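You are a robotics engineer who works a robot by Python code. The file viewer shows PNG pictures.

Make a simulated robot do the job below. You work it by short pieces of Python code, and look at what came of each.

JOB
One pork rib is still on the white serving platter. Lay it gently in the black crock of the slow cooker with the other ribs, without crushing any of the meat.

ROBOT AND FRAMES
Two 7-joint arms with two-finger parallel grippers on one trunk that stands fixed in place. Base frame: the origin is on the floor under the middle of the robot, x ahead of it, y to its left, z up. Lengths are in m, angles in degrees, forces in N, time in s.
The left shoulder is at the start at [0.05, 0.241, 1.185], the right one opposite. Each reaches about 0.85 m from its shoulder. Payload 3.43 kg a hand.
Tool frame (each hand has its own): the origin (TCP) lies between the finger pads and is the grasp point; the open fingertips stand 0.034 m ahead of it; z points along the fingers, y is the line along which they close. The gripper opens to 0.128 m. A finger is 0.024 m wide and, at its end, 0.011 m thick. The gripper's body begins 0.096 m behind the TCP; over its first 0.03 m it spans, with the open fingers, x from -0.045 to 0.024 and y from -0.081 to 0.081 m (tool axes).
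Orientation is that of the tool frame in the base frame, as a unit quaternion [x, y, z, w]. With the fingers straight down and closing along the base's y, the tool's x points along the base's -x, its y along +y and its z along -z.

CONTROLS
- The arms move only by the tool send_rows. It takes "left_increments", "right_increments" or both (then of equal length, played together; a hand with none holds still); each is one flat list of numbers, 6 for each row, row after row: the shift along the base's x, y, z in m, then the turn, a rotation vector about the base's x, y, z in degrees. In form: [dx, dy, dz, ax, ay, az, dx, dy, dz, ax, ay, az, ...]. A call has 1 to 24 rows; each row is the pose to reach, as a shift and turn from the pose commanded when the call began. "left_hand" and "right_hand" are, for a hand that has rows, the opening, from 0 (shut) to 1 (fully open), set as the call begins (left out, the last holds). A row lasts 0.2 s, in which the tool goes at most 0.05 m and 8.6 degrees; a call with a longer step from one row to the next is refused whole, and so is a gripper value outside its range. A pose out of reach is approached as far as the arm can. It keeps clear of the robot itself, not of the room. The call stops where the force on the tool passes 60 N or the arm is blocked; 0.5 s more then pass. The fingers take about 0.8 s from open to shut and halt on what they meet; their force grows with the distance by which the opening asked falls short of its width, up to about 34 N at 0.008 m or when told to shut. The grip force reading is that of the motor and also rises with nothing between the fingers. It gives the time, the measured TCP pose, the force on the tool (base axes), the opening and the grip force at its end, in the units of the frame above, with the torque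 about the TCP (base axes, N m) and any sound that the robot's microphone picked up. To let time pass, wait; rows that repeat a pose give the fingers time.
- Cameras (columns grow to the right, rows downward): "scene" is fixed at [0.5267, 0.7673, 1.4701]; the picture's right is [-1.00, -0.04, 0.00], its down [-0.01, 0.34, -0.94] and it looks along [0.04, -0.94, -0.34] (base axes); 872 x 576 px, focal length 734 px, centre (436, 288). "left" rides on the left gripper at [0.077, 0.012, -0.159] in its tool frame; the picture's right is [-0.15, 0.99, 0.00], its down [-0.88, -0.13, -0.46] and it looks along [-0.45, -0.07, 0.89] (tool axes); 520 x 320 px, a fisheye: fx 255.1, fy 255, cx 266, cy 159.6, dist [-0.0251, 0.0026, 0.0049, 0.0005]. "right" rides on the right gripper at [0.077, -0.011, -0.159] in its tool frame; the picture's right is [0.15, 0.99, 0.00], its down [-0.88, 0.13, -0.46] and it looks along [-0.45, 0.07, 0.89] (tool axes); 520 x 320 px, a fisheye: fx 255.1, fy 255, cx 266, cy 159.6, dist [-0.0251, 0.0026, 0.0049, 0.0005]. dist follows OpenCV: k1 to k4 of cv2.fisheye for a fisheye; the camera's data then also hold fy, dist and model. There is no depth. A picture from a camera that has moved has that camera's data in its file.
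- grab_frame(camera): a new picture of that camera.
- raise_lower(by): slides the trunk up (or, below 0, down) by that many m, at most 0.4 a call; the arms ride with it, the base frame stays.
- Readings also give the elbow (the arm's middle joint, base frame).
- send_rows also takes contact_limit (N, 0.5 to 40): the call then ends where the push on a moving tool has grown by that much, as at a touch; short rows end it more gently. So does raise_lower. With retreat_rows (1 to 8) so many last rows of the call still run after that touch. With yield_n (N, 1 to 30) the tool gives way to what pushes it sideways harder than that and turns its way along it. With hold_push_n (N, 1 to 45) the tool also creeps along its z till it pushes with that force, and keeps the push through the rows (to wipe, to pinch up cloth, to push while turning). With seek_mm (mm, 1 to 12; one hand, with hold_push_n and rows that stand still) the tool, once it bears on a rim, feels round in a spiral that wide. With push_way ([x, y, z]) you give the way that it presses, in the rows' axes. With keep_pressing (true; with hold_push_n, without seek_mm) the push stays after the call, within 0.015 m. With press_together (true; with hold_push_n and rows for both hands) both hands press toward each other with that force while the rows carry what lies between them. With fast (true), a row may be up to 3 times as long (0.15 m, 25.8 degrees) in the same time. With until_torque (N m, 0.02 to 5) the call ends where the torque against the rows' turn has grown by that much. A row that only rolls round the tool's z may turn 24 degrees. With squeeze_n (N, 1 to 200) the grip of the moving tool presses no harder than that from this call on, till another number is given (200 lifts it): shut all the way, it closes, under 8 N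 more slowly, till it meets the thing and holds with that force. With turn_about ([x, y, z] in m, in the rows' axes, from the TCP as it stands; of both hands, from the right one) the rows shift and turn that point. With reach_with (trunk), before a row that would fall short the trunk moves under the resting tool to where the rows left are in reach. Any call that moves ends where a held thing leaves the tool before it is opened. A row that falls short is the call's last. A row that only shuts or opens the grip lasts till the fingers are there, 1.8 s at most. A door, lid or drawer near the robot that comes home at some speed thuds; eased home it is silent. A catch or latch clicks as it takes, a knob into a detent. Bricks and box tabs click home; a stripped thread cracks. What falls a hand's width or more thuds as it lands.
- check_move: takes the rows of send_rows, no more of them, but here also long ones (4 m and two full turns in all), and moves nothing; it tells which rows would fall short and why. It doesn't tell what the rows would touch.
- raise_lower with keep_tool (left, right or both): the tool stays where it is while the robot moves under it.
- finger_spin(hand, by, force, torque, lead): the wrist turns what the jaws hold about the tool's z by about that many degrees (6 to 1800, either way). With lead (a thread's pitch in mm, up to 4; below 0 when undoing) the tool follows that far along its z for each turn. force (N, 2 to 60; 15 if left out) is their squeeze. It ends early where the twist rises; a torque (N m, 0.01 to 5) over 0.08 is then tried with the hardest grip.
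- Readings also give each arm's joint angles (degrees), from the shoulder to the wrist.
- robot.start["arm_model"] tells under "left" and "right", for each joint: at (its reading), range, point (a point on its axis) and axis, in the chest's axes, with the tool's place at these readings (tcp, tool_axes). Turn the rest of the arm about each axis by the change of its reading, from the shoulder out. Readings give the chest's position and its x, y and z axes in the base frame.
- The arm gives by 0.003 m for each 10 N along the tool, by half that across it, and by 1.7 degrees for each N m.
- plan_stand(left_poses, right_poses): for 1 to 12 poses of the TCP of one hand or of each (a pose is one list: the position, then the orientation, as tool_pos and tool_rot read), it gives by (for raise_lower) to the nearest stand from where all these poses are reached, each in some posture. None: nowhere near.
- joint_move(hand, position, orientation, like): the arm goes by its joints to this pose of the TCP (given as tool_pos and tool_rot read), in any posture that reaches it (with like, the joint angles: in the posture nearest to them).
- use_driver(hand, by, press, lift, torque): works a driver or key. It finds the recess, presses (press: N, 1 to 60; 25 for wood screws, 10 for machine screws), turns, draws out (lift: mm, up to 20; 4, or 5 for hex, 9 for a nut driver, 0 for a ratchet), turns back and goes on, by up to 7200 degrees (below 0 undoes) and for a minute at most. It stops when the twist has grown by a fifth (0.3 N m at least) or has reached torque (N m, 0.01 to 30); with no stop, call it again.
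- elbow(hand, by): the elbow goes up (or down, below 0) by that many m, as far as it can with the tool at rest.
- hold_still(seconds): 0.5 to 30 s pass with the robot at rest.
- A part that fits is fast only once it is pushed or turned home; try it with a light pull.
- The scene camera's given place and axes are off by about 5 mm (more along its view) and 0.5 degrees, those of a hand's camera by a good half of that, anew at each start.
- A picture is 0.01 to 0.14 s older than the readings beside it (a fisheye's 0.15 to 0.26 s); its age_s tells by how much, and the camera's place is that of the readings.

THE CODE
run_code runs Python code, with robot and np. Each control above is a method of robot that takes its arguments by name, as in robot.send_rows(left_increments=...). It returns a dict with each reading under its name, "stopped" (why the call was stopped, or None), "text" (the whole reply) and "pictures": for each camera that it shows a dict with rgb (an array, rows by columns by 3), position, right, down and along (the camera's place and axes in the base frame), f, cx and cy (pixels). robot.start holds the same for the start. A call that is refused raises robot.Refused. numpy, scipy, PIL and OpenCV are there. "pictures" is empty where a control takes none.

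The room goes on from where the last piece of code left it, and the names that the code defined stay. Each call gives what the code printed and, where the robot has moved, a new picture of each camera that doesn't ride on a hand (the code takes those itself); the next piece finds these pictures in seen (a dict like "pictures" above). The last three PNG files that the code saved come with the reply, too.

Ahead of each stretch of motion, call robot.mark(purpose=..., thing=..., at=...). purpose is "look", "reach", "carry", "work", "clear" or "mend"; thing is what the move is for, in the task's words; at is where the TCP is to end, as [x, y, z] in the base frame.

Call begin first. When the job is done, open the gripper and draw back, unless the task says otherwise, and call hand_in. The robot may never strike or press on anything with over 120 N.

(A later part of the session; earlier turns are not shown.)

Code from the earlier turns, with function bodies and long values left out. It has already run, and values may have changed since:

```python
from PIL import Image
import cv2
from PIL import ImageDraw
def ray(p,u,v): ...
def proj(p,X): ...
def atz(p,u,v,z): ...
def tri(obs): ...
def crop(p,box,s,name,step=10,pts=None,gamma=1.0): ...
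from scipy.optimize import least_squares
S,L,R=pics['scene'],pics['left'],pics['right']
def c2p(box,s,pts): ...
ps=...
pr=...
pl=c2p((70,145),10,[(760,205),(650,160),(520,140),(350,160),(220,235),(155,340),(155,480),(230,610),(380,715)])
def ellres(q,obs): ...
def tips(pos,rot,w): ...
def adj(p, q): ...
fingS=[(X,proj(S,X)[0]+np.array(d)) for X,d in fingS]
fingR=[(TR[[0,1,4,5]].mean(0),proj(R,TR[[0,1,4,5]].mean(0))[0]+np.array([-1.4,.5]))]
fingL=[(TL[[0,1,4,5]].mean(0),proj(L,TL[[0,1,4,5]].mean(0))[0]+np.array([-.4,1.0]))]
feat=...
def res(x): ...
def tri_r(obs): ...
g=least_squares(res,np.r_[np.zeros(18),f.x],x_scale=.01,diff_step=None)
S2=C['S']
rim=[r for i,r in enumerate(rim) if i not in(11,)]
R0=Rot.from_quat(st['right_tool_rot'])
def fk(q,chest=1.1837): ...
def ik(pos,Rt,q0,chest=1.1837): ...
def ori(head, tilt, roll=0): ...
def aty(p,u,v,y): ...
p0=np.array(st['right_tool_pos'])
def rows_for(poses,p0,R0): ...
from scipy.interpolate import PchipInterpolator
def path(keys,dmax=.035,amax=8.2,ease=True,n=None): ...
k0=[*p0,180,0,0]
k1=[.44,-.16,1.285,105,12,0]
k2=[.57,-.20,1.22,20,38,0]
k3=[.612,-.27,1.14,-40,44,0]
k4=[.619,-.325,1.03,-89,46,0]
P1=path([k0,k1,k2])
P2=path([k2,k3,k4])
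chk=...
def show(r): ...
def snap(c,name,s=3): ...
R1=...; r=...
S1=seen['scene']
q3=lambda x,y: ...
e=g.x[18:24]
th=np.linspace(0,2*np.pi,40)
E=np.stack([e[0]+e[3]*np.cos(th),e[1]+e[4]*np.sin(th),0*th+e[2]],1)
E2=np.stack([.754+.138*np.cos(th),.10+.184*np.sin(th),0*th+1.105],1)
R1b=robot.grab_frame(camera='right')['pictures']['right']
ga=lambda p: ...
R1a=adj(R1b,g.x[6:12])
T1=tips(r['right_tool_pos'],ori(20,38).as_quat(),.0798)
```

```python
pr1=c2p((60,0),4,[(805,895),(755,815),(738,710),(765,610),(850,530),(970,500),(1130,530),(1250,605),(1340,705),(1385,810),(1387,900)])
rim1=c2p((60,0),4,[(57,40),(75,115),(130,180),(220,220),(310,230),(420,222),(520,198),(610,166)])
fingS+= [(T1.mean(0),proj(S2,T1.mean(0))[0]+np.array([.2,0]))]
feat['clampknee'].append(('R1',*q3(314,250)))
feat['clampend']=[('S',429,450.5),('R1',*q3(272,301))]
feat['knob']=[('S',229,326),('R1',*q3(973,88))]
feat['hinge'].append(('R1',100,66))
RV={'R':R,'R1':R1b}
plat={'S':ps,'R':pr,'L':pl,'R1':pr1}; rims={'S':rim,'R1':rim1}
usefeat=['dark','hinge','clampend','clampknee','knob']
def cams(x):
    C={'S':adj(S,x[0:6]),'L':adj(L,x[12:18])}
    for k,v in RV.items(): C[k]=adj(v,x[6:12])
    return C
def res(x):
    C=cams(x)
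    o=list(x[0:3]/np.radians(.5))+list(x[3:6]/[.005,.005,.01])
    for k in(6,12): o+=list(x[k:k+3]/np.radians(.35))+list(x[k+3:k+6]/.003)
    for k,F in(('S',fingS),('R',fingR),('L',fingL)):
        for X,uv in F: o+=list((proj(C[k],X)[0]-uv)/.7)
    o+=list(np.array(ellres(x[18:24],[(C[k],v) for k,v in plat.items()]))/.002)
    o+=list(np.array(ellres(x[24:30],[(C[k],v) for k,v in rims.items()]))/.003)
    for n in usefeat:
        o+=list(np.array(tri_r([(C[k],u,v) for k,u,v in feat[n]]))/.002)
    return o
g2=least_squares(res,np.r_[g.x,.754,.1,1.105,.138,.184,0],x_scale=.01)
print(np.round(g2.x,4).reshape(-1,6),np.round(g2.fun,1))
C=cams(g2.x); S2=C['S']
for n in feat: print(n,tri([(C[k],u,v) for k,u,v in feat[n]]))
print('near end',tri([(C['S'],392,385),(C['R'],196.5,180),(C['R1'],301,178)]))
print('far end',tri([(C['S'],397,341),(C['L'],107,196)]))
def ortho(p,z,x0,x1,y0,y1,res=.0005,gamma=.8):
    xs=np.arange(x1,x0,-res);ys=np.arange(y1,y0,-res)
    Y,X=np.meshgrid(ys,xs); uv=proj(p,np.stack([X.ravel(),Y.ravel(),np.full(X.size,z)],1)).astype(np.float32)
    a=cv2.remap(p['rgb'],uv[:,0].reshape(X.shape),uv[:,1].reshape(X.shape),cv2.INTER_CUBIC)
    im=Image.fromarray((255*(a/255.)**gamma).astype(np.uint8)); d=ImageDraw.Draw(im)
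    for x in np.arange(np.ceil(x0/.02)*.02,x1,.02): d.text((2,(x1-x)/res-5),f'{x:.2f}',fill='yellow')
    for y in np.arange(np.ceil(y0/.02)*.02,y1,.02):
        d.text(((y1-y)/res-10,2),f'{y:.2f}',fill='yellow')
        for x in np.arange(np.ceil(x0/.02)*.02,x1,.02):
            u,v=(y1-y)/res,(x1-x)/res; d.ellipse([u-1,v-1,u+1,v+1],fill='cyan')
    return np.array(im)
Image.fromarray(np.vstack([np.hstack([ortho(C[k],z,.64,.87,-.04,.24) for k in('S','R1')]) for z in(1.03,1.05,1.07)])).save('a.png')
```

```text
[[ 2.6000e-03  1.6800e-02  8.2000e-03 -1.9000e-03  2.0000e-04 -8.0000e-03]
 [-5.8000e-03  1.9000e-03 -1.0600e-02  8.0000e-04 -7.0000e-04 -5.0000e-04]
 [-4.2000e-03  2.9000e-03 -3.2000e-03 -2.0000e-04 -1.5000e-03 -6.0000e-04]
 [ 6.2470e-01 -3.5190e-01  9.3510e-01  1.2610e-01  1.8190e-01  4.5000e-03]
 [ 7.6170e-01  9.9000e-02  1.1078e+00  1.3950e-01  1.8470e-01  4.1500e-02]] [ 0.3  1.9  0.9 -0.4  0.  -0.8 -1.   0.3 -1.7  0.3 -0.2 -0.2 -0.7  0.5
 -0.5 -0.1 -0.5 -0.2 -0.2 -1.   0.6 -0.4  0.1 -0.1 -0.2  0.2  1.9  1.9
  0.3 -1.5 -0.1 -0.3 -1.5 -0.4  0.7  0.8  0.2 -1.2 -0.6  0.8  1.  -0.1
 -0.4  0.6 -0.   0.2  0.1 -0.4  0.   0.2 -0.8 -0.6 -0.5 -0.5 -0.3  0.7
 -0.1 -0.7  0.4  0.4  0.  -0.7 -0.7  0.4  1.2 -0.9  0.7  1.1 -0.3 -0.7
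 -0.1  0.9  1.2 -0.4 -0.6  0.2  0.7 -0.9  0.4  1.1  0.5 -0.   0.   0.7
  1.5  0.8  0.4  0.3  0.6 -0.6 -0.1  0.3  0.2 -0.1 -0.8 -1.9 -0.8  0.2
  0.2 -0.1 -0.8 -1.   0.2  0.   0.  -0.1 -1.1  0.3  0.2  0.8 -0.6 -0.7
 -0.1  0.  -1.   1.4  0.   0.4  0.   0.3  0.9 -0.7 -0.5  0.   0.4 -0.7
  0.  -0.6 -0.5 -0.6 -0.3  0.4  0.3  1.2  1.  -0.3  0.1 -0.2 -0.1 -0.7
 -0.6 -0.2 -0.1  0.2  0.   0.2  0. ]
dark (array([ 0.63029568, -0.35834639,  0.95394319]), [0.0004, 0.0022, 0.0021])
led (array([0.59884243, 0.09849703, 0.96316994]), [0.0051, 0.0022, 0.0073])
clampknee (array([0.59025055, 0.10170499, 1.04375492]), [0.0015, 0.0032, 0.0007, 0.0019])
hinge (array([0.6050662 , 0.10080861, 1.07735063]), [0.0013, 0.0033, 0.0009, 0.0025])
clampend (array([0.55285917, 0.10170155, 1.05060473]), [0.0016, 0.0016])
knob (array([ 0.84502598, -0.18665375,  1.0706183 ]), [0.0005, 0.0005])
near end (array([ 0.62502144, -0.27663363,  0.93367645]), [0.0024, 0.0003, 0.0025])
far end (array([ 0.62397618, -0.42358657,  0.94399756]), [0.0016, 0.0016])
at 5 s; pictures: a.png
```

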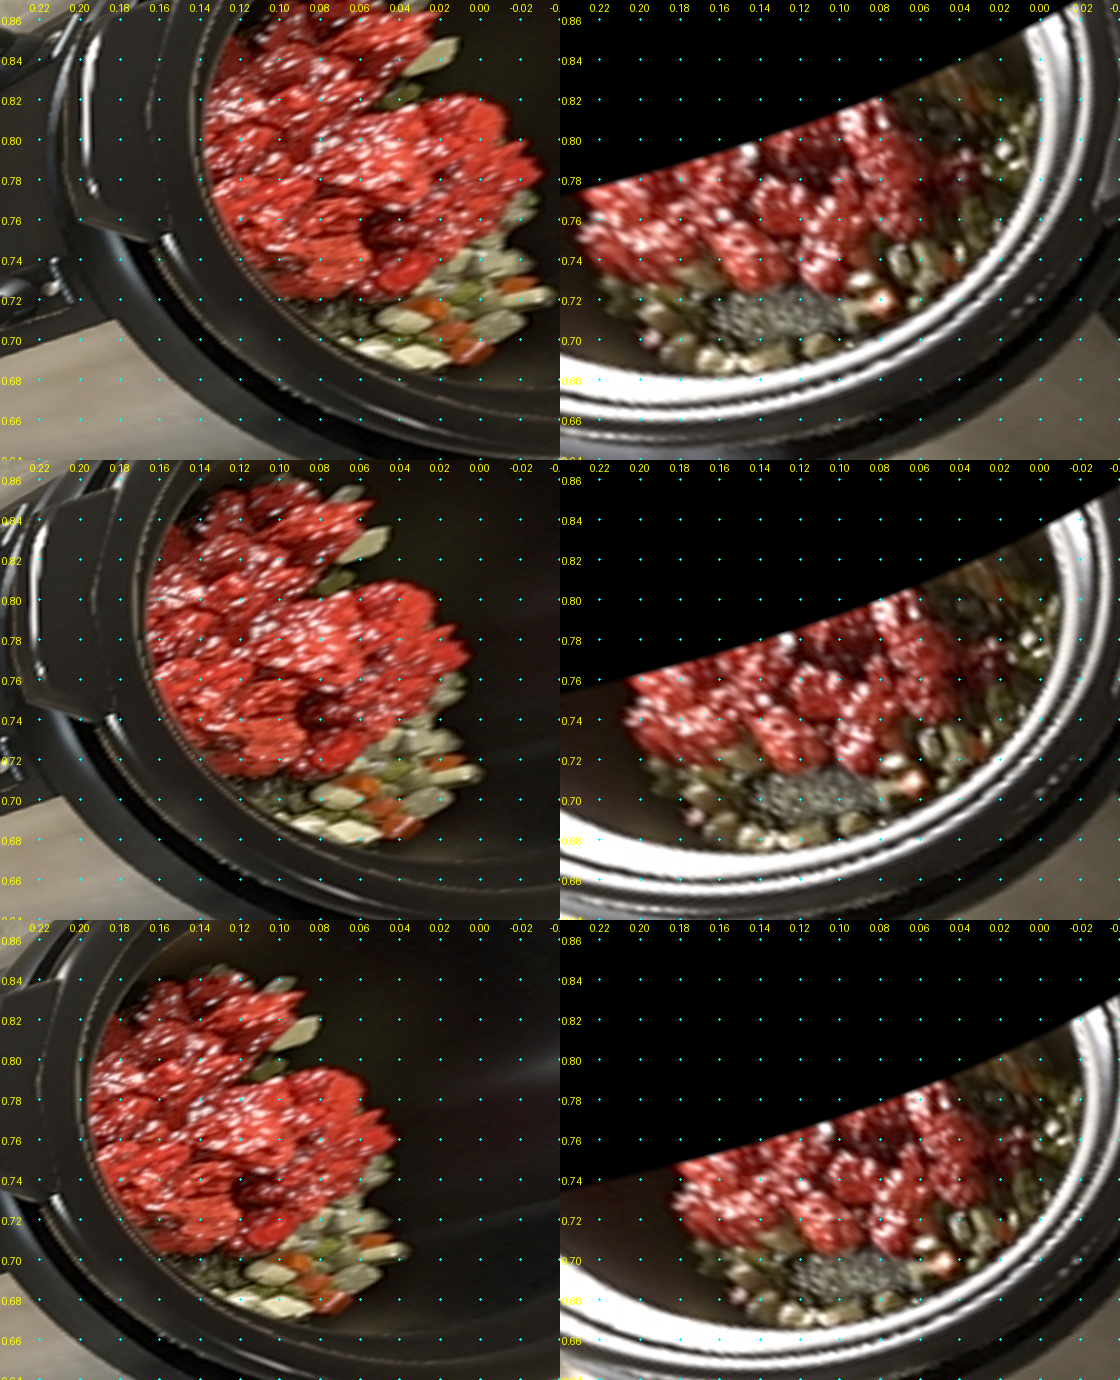

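```python
k3=[.615,-.265,1.135,-40,44,0]; k4=[.6245,-.305,1.02,-90,46,0]
P2=path([k2,k3,k4]); print(len(P2))
cur=(np.array(k2[:3]),ori(*k2[3:]))
chk=robot.check_move(right_increments=rows_for(P2+[([.6245,-.336,.947],ori(-90,46))],*cur))['text']; print(chk)
if chk.startswith('every'):
    r=robot.send_rows(right_increments=rows_for(P2,*cur)); show(r); cur=P2[-1]
    R2=snap('right','r2.png')
```

```text
15
every row is in reach
{'stopped': None, 'clock': 8.4, 'right_tool_pos': [0.6259, -0.3053, 1.0183], 'right_tool_rot': [-0.65, 0.652, -0.275, -0.277], 'right_wrist_force': [0.0, -0.2, -0.4], 'right_moment': [0.0, -0.01, 0.0], 'right_grip_width': 0.0798, 'right_finger_force': 0.0, 'right_joint angles': [102.1, 5.5, -127.7, 40.7, -94.1, 99.5, 118.3], 'right_elbow': [0.3583, -0.2528, 1.2359], "right joints allow a turn about the tool's z of": [50.0, -290.0], 'chest position': [-0.0001, -0.0005, 1.1833]}
at 8 s; pictures: scene, r2.png
```

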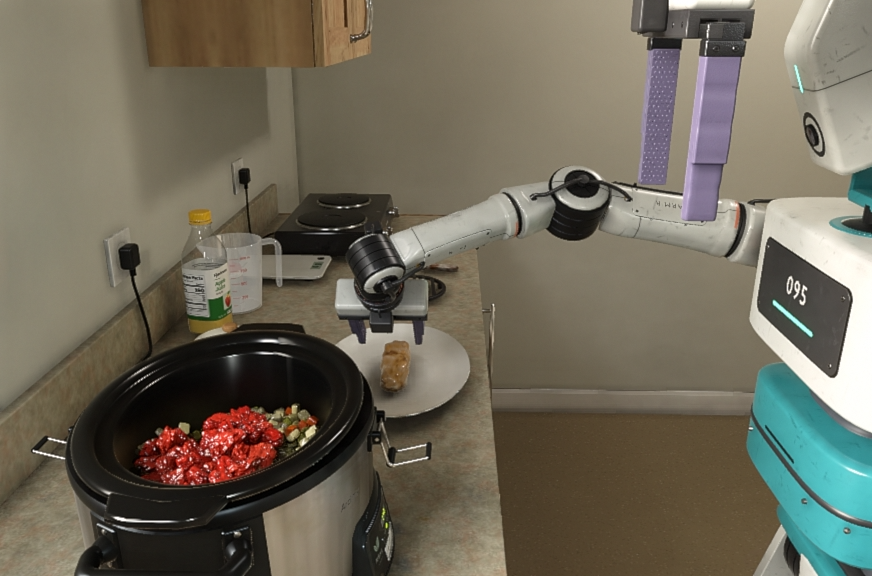

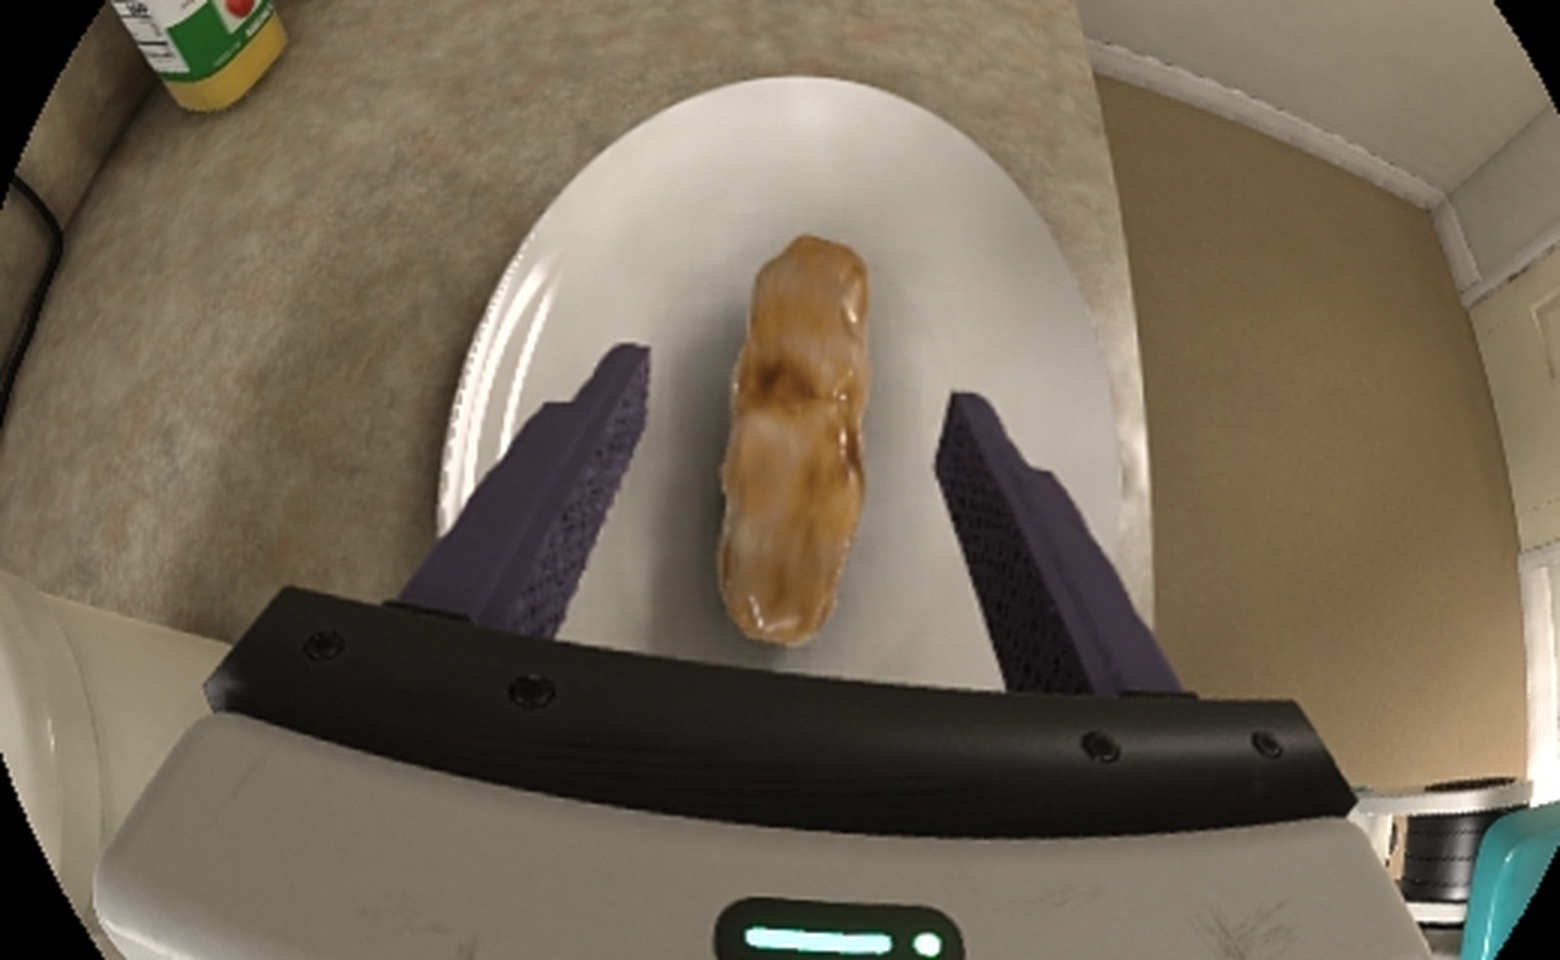

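```python
RV['R2']=R2
plat['R2']=[q3(*a) for a in[(436,510),(455,380),(520,245),(620,137),(720,87),(800,75),(900,97),(1000,175),(1070,280)]]
feat['dark'].append(('R2',*q3(771,381)))
g3=least_squares(res,g2.x,x_scale=.01); print(np.round(g3.x,4).reshape(-1,6),np.abs(g3.fun).max())
C=cams(g3.x); S2=C['S']
for n in feat: print(n,tri([(C[k],u,v) for k,u,v in feat[n]]))
print('near end',tri([(C['S'],392,385),(C['R'],196.5,180),(C['R1'],301,178),(C['R2'],*q3(775,643))]))
print('far end',tri([(C['S'],396,340),(C['L'],107,196),(C['R2'],*q3(808,236))]))
outl=[q3(*a) for a in[(808,235),(850,246),(867,270),(868,330),(867,400),(860,440),(865,490),(852,545),(835,610),(815,637),(785,646),(745,636),(722,595),(719,550),(723,470),(733,420),(735,370),(750,330),(757,275),(785,250)]]
for z in(.93,.94):
    O=np.array([atz(C['R2'],u,v,z) for u,v in outl]); m=cv2.moments((O[:,:2]*1000).astype(np.float32))
    print(z,m['m10']/m['m00'],m['m01']/m['m00'],m['m00'],np.degrees(.5*np.arctan2(2*m['mu11'],m['mu20']-m['mu02'])),O.min(0),O.max(0))
# counter height from its front edge
for z in(.89,.90,.91,.92):
    print(z,[np.round(atz(C[k],u,v,z)[:2],3).tolist() for k,u,v in[('S',506,570),('S',489,385),('R',250,122),('L',250,119.5),('R1',*q3(400,545)),('R2',*q3(1147,450)),('R2',*q3(1107,150))]])
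print('bottom near end',[np.round(aty(S2,392,391.5,y),3) for y in(-.28,-.285,-.29)],'shadow',[np.round(aty(S2,390,396,y),3) for y in(-.28,-.29,-.3)])
Image.fromarray(ortho(C['R2'],.937,.56,.69,-.46,-.24,res=.0002)).save('a.png')
crop(seen['scene'],(325,280,485,430),7,'b.png')
```

```text
[[ 2.3000e-03  1.7400e-02  7.9000e-03 -2.5000e-03  2.0000e-04 -8.6000e-03]
 [-5.9000e-03  1.7000e-03 -9.5000e-03  7.0000e-04 -8.0000e-04 -7.0000e-04]
 [-4.1000e-03  3.3000e-03 -2.6000e-03 -3.0000e-04 -1.4000e-03 -7.0000e-04]
 [ 6.2430e-01 -3.5180e-01  9.3480e-01  1.2590e-01  1.8190e-01  2.0000e-04]
 [ 7.6190e-01  9.9400e-02  1.1077e+00  1.3940e-01  1.8470e-01  3.9500e-02]] 1.9913449591528039
dark (array([ 0.6313715 , -0.35892245,  0.95247014]), [0.0011, 0.002, 0.0027, 0.0023])
led (array([0.59910146, 0.09853396, 0.96282234]), [0.0049, 0.0025, 0.0074])
clampknee (array([0.59049043, 0.10183397, 1.04364104]), [0.0013, 0.0029, 0.0008, 0.0019])
hinge (array([0.6053223 , 0.10090269, 1.07725386]), [0.0012, 0.0033, 0.0009, 0.0027])
clampend (array([0.55304579, 0.10219774, 1.05058363]), [0.0017, 0.0017])
knob (array([ 0.8452566 , -0.18672474,  1.07030463]), [0.0004, 0.0004])
near end (array([ 0.62329578, -0.27505088,  0.93523024]), [0.0017, 0.0018, 0.0038, 0.0034])
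far end (array([ 0.6259684 , -0.42678283,  0.94276972]), [0.0026, 0.0034, 0.0011])
0.93 620.7968764817183 -355.06347042911386 7041.364027541131 -89.78548522450959 [ 0.59466451 -0.43762398  0.93      ] [ 0.64668244 -0.27304466  0.93      ]
0.94 621.4558752277425 -350.74374199356185 6499.040274570696 -89.7855024695275 [ 0.59635003 -0.43006117  0.94      ] [ 0.64632461 -0.27194676  0.94      ]
0.89 [[0.465, 0.095], [0.463, -0.363], [0.469, -0.163], [0.466, 0.092], [0.464, 0.023], [0.452, -0.384], [0.455, -0.578]]
0.9 [[0.466, 0.106], [0.464, -0.344], [0.465, -0.163], [0.463, 0.093], [0.465, 0.019], [0.459, -0.38], [0.461, -0.567]]
0.91 [[0.467, 0.118], [0.465, -0.324], [0.462, -0.162], [0.46, 0.094], [0.466, 0.014], [0.465, -0.375], [0.467, -0.556]]
0.92 [[0.468, 0.13], [0.466, -0.305], [0.458, -0.162], [0.456, 0.095], [0.468, 0.01], [0.471, -0.37], [0.474, -0.544]]
bottom near end [array([ 0.623, -0.28 ,  0.919]), array([ 0.624, -0.285,  0.917]), array([ 0.624, -0.29 ,  0.914])] shadow [array([ 0.627, -0.28 ,  0.911]), array([ 0.627, -0.29 ,  0.906]), array([ 0.628, -0.3  ,  0.901])]
at 8 s; pictures: a.png, b.png
```

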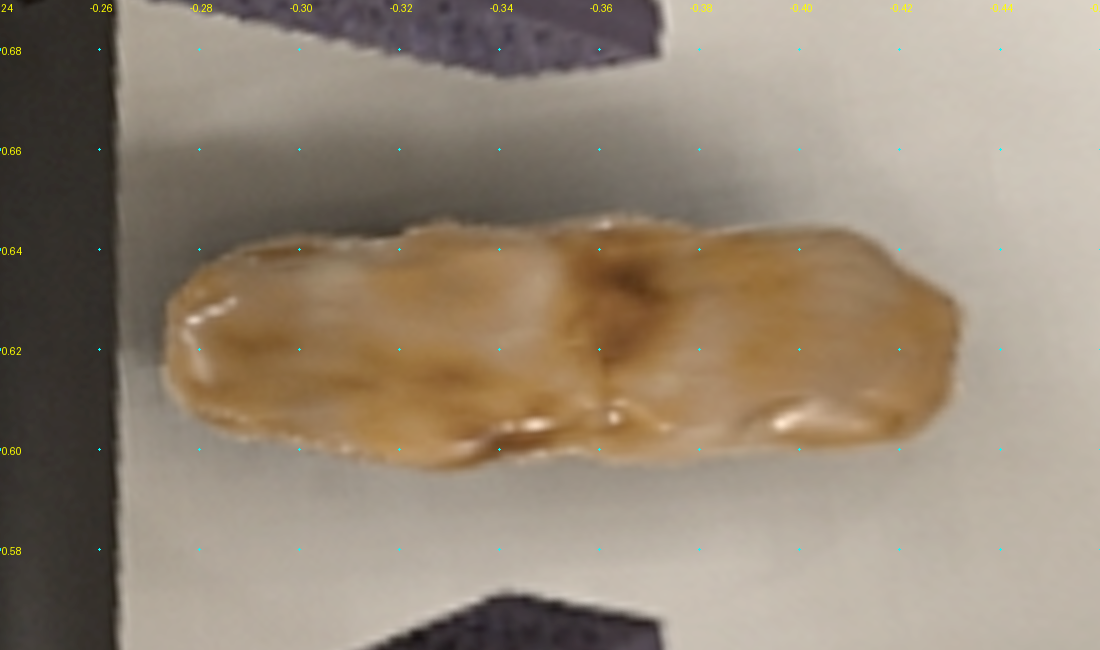

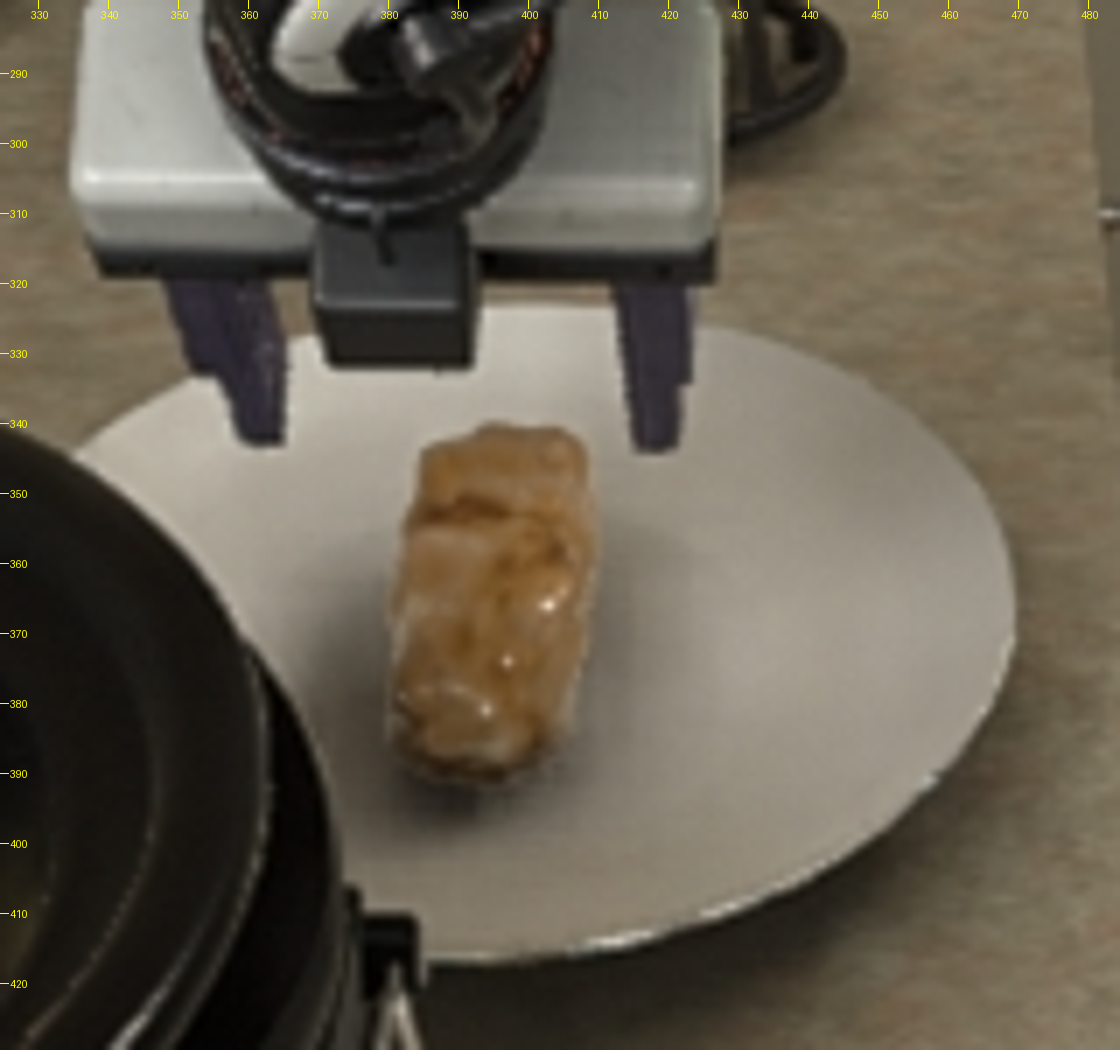

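```python
kg=[.6215,-.336,.951,-90,46,0]
P3=path([k4,kg],dmax=.02)
robot.mark(purpose='reach',thing='pork rib on the white serving platter',at=kg[:3])
r=robot.send_rows(right_increments=rows_for(P3,*cur),contact_limit=5); show(r)
if r['stopped'] is None:
    cur=P3[-1]
    R3=snap('right','r3.png',2)
    r=robot.send_rows(right_increments=[0.]*6,right_hand=0,squeeze_n=5); show(r)
R4=snap('right','r4.png',2)
```

```text
{'stopped': None, 'clock': 11.8, 'right_tool_pos': [0.622, -0.3359, 0.9498], 'right_tool_rot': [-0.651, 0.651, -0.275, -0.276], 'right_wrist_force': [-0.1, -0.7, 0.1], 'right_moment': [0.01, -0.02, -0.02], 'right_grip_width': 0.0798, 'right_finger_force': 0.0, 'right_joint angles': [95.5, 10.1, -125.9, 43.5, -99.7, 94.6, 121.9], 'right_elbow': [0.359, -0.2759, 1.2005], "right joints allow a turn about the tool's z of": [50.0, -290.0], 'chest position': [0.0006, 0.0007, 1.1841]}
{'stopped': None, 'clock': 14.8, 'right_tool_pos': [0.6219, -0.3359, 0.9501], 'right_tool_rot': [-0.651, 0.652, -0.275, -0.276], 'right_wrist_force': [-0.4, 0.1, -0.3], 'right_mean force': [-0.04, 0.03, -0.14], 'right_moment': [0.0, 0.02, -0.01], 'right_grip_width': 0.0436, 'right_finger_force': 3.8, 'right_joint angles': [95.6, 10.1, -125.9, 43.6, -99.7, 94.6, 121.9], 'right_elbow': [0.359, -0.2759, 1.2005], "right joints allow a turn about the tool's z of": [50.0, -290.0], 'chest position': [0.0004, 0.0009, 1.1841]}
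at 15 s; pictures: scene, r3.png, r4.png
```

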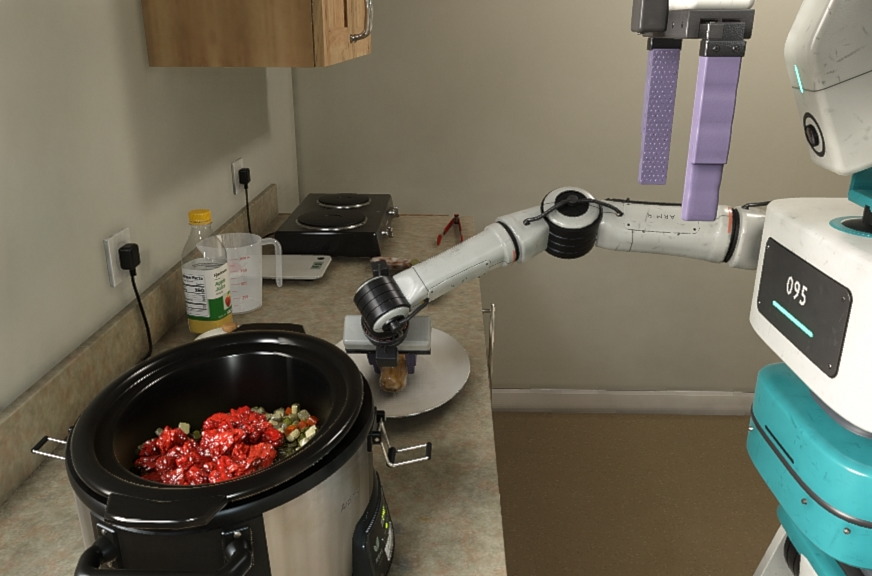

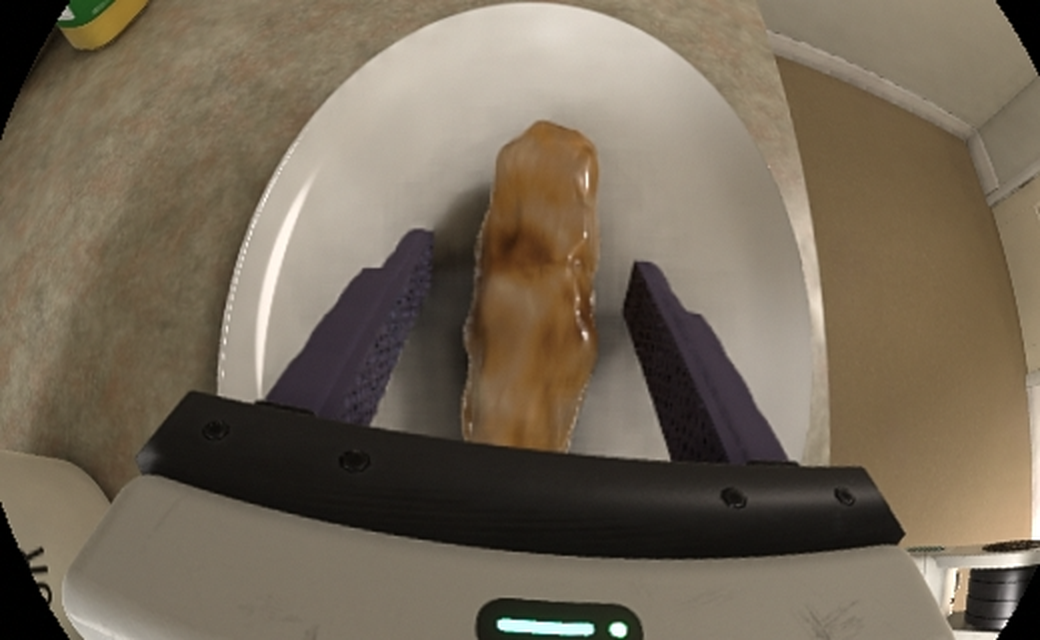

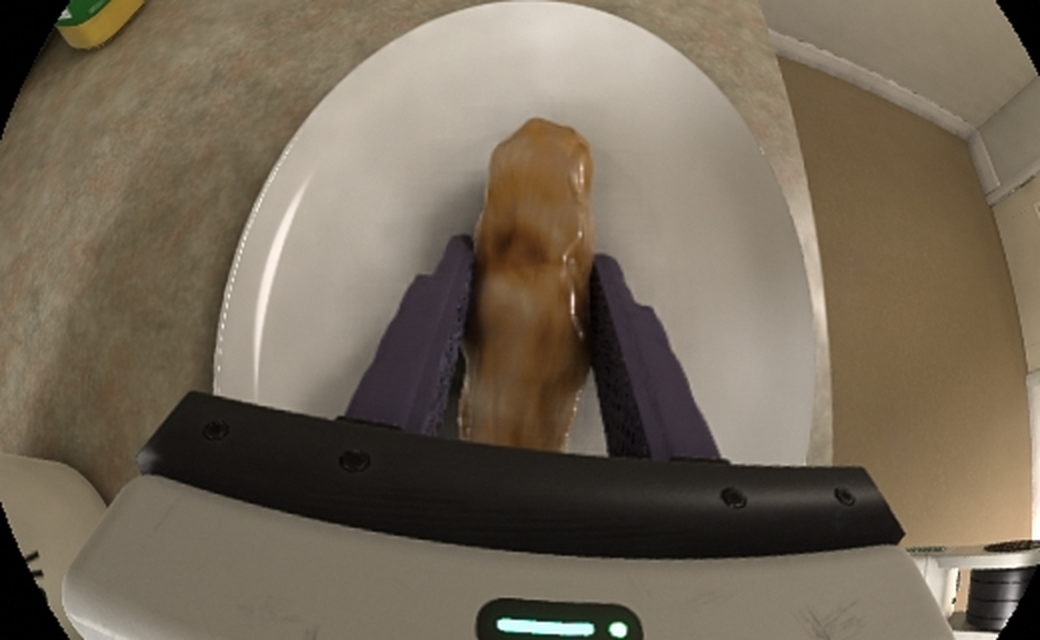

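```python
robot.mark(purpose='carry',thing='pork rib to the black crock of the slow cooker',at=[.74,.06,1.11])
kl=[.6215,-.336,1.0,-90,46,0]
P4=path([kg,kl],dmax=.013)
r=robot.send_rows(right_increments=rows_for(P4,*cur)); show(r); cur=P4[-1]
R5=snap('right','r5.png',2)
```

```text
{'stopped': None, 'clock': 16.1, 'right_tool_pos': [0.622, -0.3354, 1.0003], 'right_tool_rot': [-0.651, 0.652, -0.275, -0.276], 'right_wrist_force': [0.0, -0.5, -1.4], 'right_moment': [0.06, 0.02, -0.01], 'right_grip_width': 0.0439, 'right_finger_force': 3.4, 'right_joint angles': [100.9, 11.4, -124.7, 46.1, -98.9, 98.2, 119.8], 'right_elbow': [0.3546, -0.2887, 1.2289], "right joints allow a turn about the tool's z of": [50.0, -290.0], 'chest position': [0.0005, 0.0008, 1.1841]}
at 16 s; pictures: scene, r5.png
```

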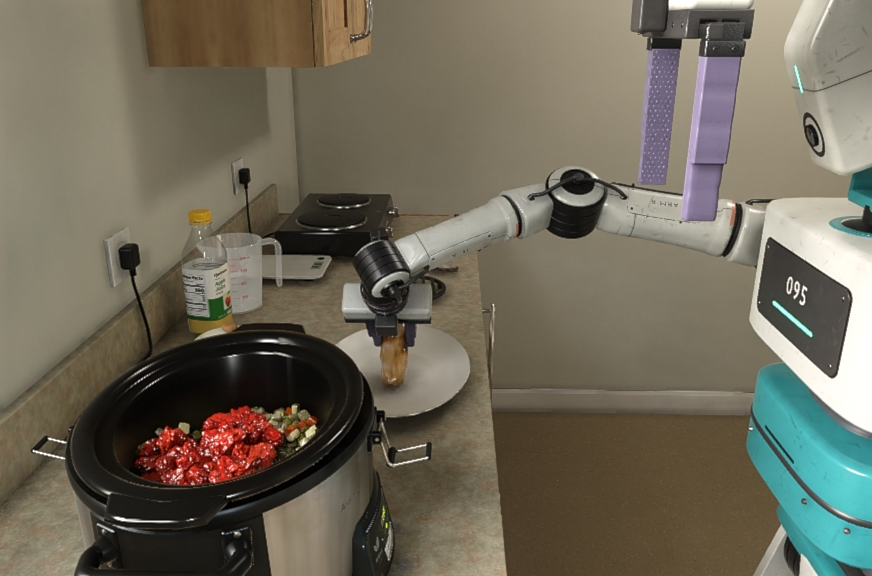

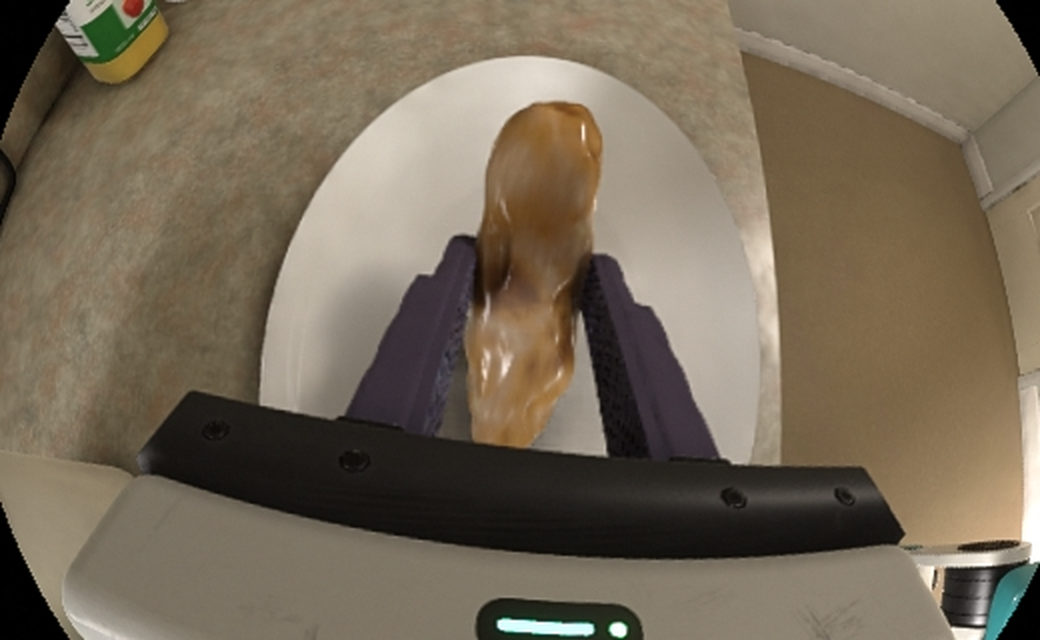

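```python
rr=robot.grab_frame(camera='scene'); print(rr['text'])
S5=rr['pictures']['scene']
R5=robot.grab_frame(camera='right')['pictures']['right']
xr=g3.x[6:12]
R3a,R4a,R5a=adj(R3,xr),adj(R4,xr),adj(R5,xr)
T4=tips([.6219,-.3359,.9501],ori(-90,46).as_quat(),.0436);T5=tips(r['right_tool_pos'],ori(-90,46).as_quat(),.0439)
crop(S5,(355,310,435,410),11,'a.png',pts=proj(S2,T5))
crop(R4,(200,40,330,235),6,'b4.png',pts=proj(R4a,T4),gamma=.7);crop(R5,(200,40,330,235),6,'b5.png',pts=proj(R5a,T5),gamma=.7);crop(R3,(200,40,330,235),6,'b3.png',gamma=.7)
Image.fromarray(np.hstack([np.array(Image.open(n)) for n in('b3.png','b4.png','b5.png')])).save('b.png')
Image.open('a.png').save('a2.png')
Image.fromarray(np.vstack([ortho(p,.935,.58,.665,-.45,-.26,res=.0002) for p in(C['R2'],R3a,R4a)])).save('c.png')
```

```text
taken
at 16 s; pictures: b3.png, a2.png, c.png
```

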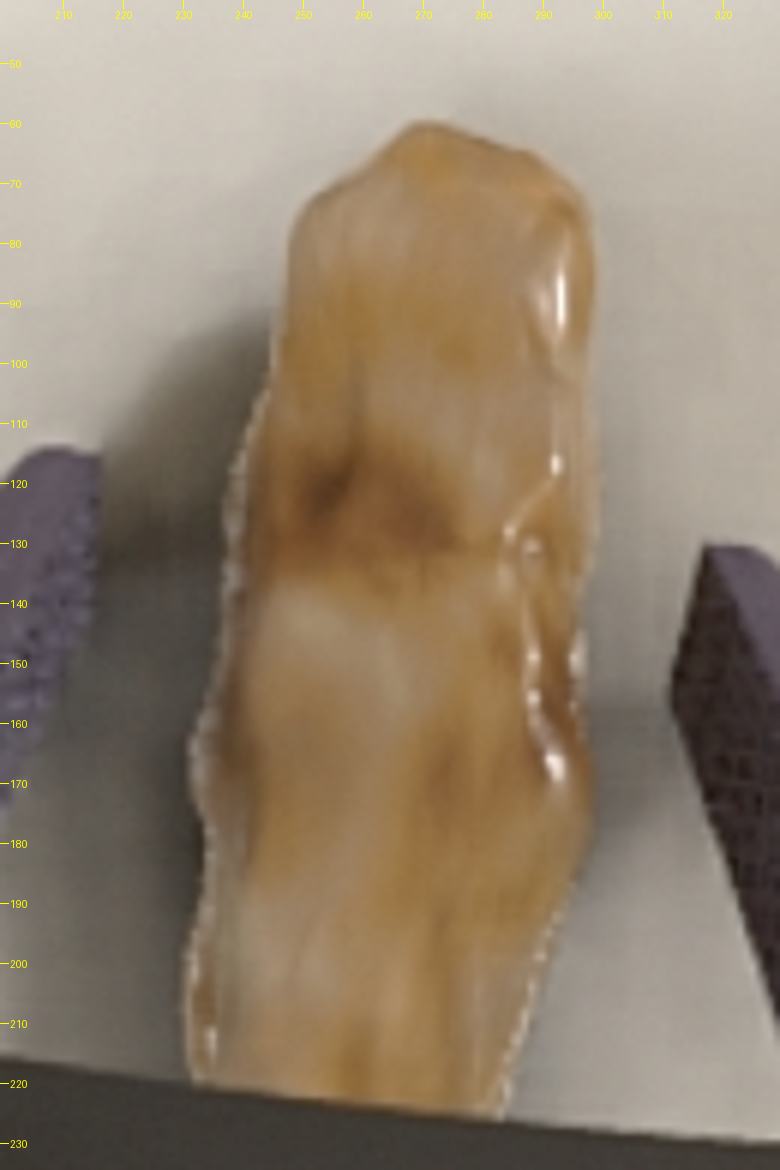

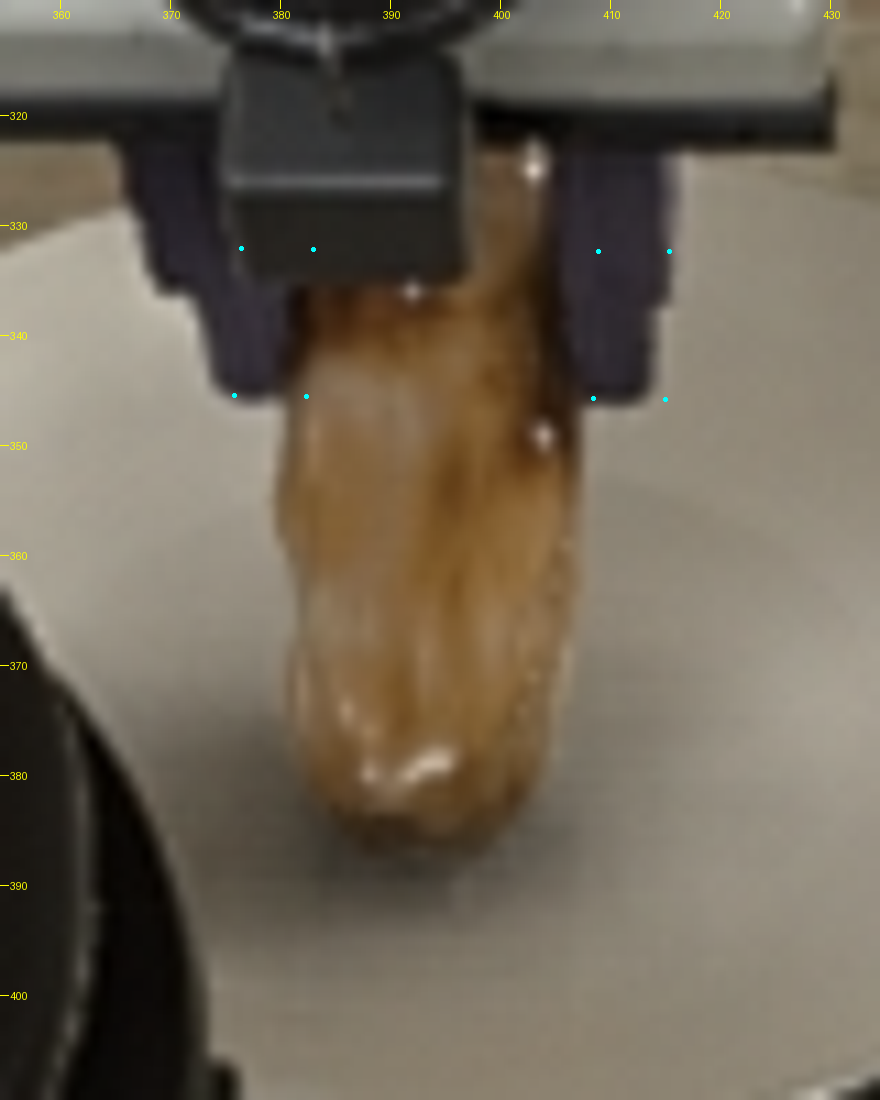

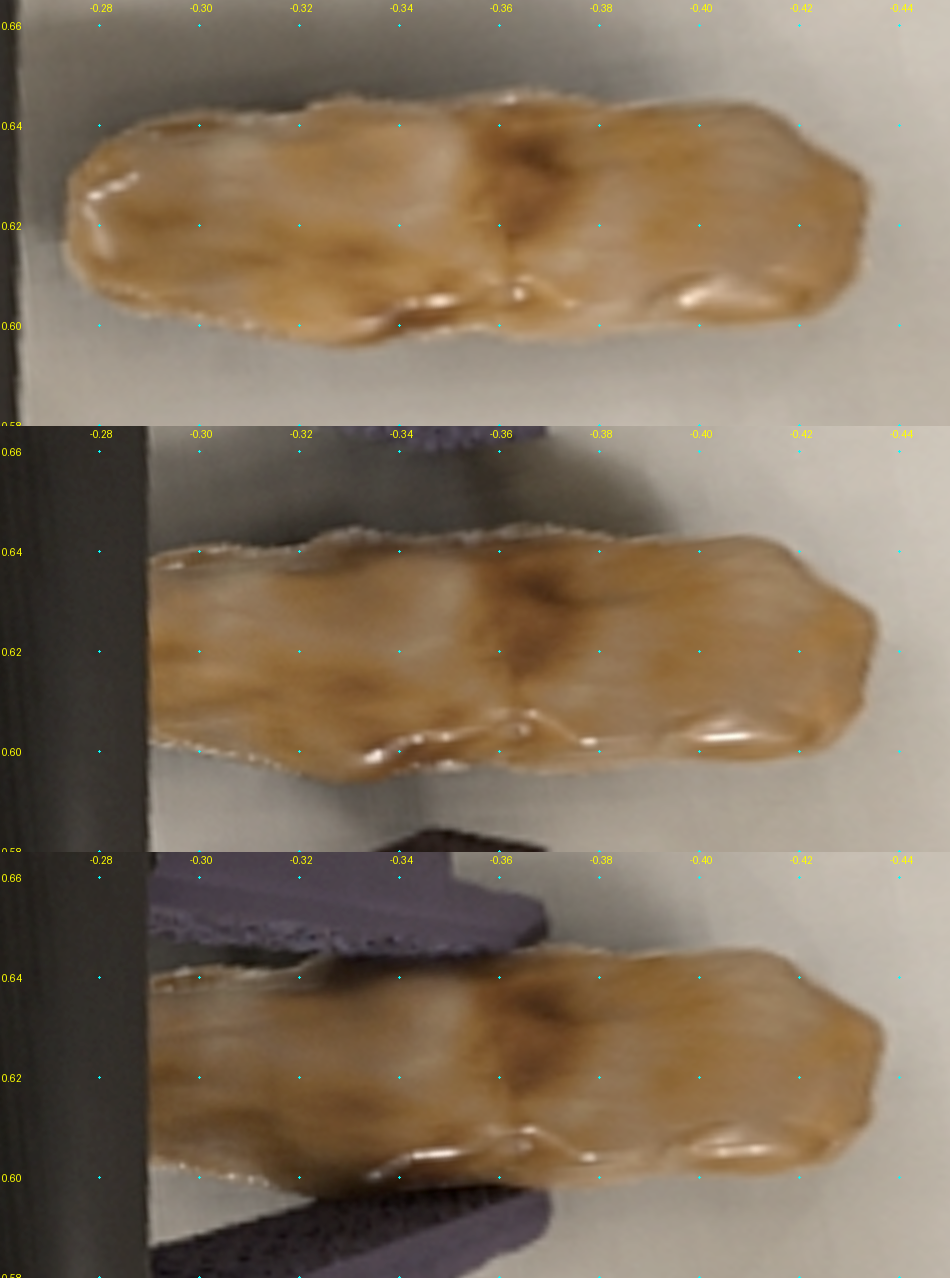

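```python
import os
for n in('b3.png','b4.png','b5.png','a2.png','b.png','c.png','a.png'): os.remove(n)
crop(R4,(215,40,320,235),6,'/tmp/b4.jpg',pts=proj(R4a,T4),gamma=.7);crop(R5,(215,40,320,235),6,'/tmp/b5.jpg',pts=proj(R5a,T5),gamma=.7)
Image.fromarray(np.hstack([np.array(Image.open(n)) for n in('/tmp/b4.jpg','/tmp/b5.jpg')])).save('hand.png')
crop(S,(365,315,425,405),12,'/tmp/b4.jpg',gamma=.7);crop(S5,(365,315,425,405),12,'/tmp/b5.jpg',gamma=.7)
Image.fromarray(np.hstack([np.array(Image.open(n)) for n in('/tmp/b4.jpg','/tmp/b5.jpg')])).save('sc.png')
```

```text
at 16 s; pictures: hand.png, sc.png
```

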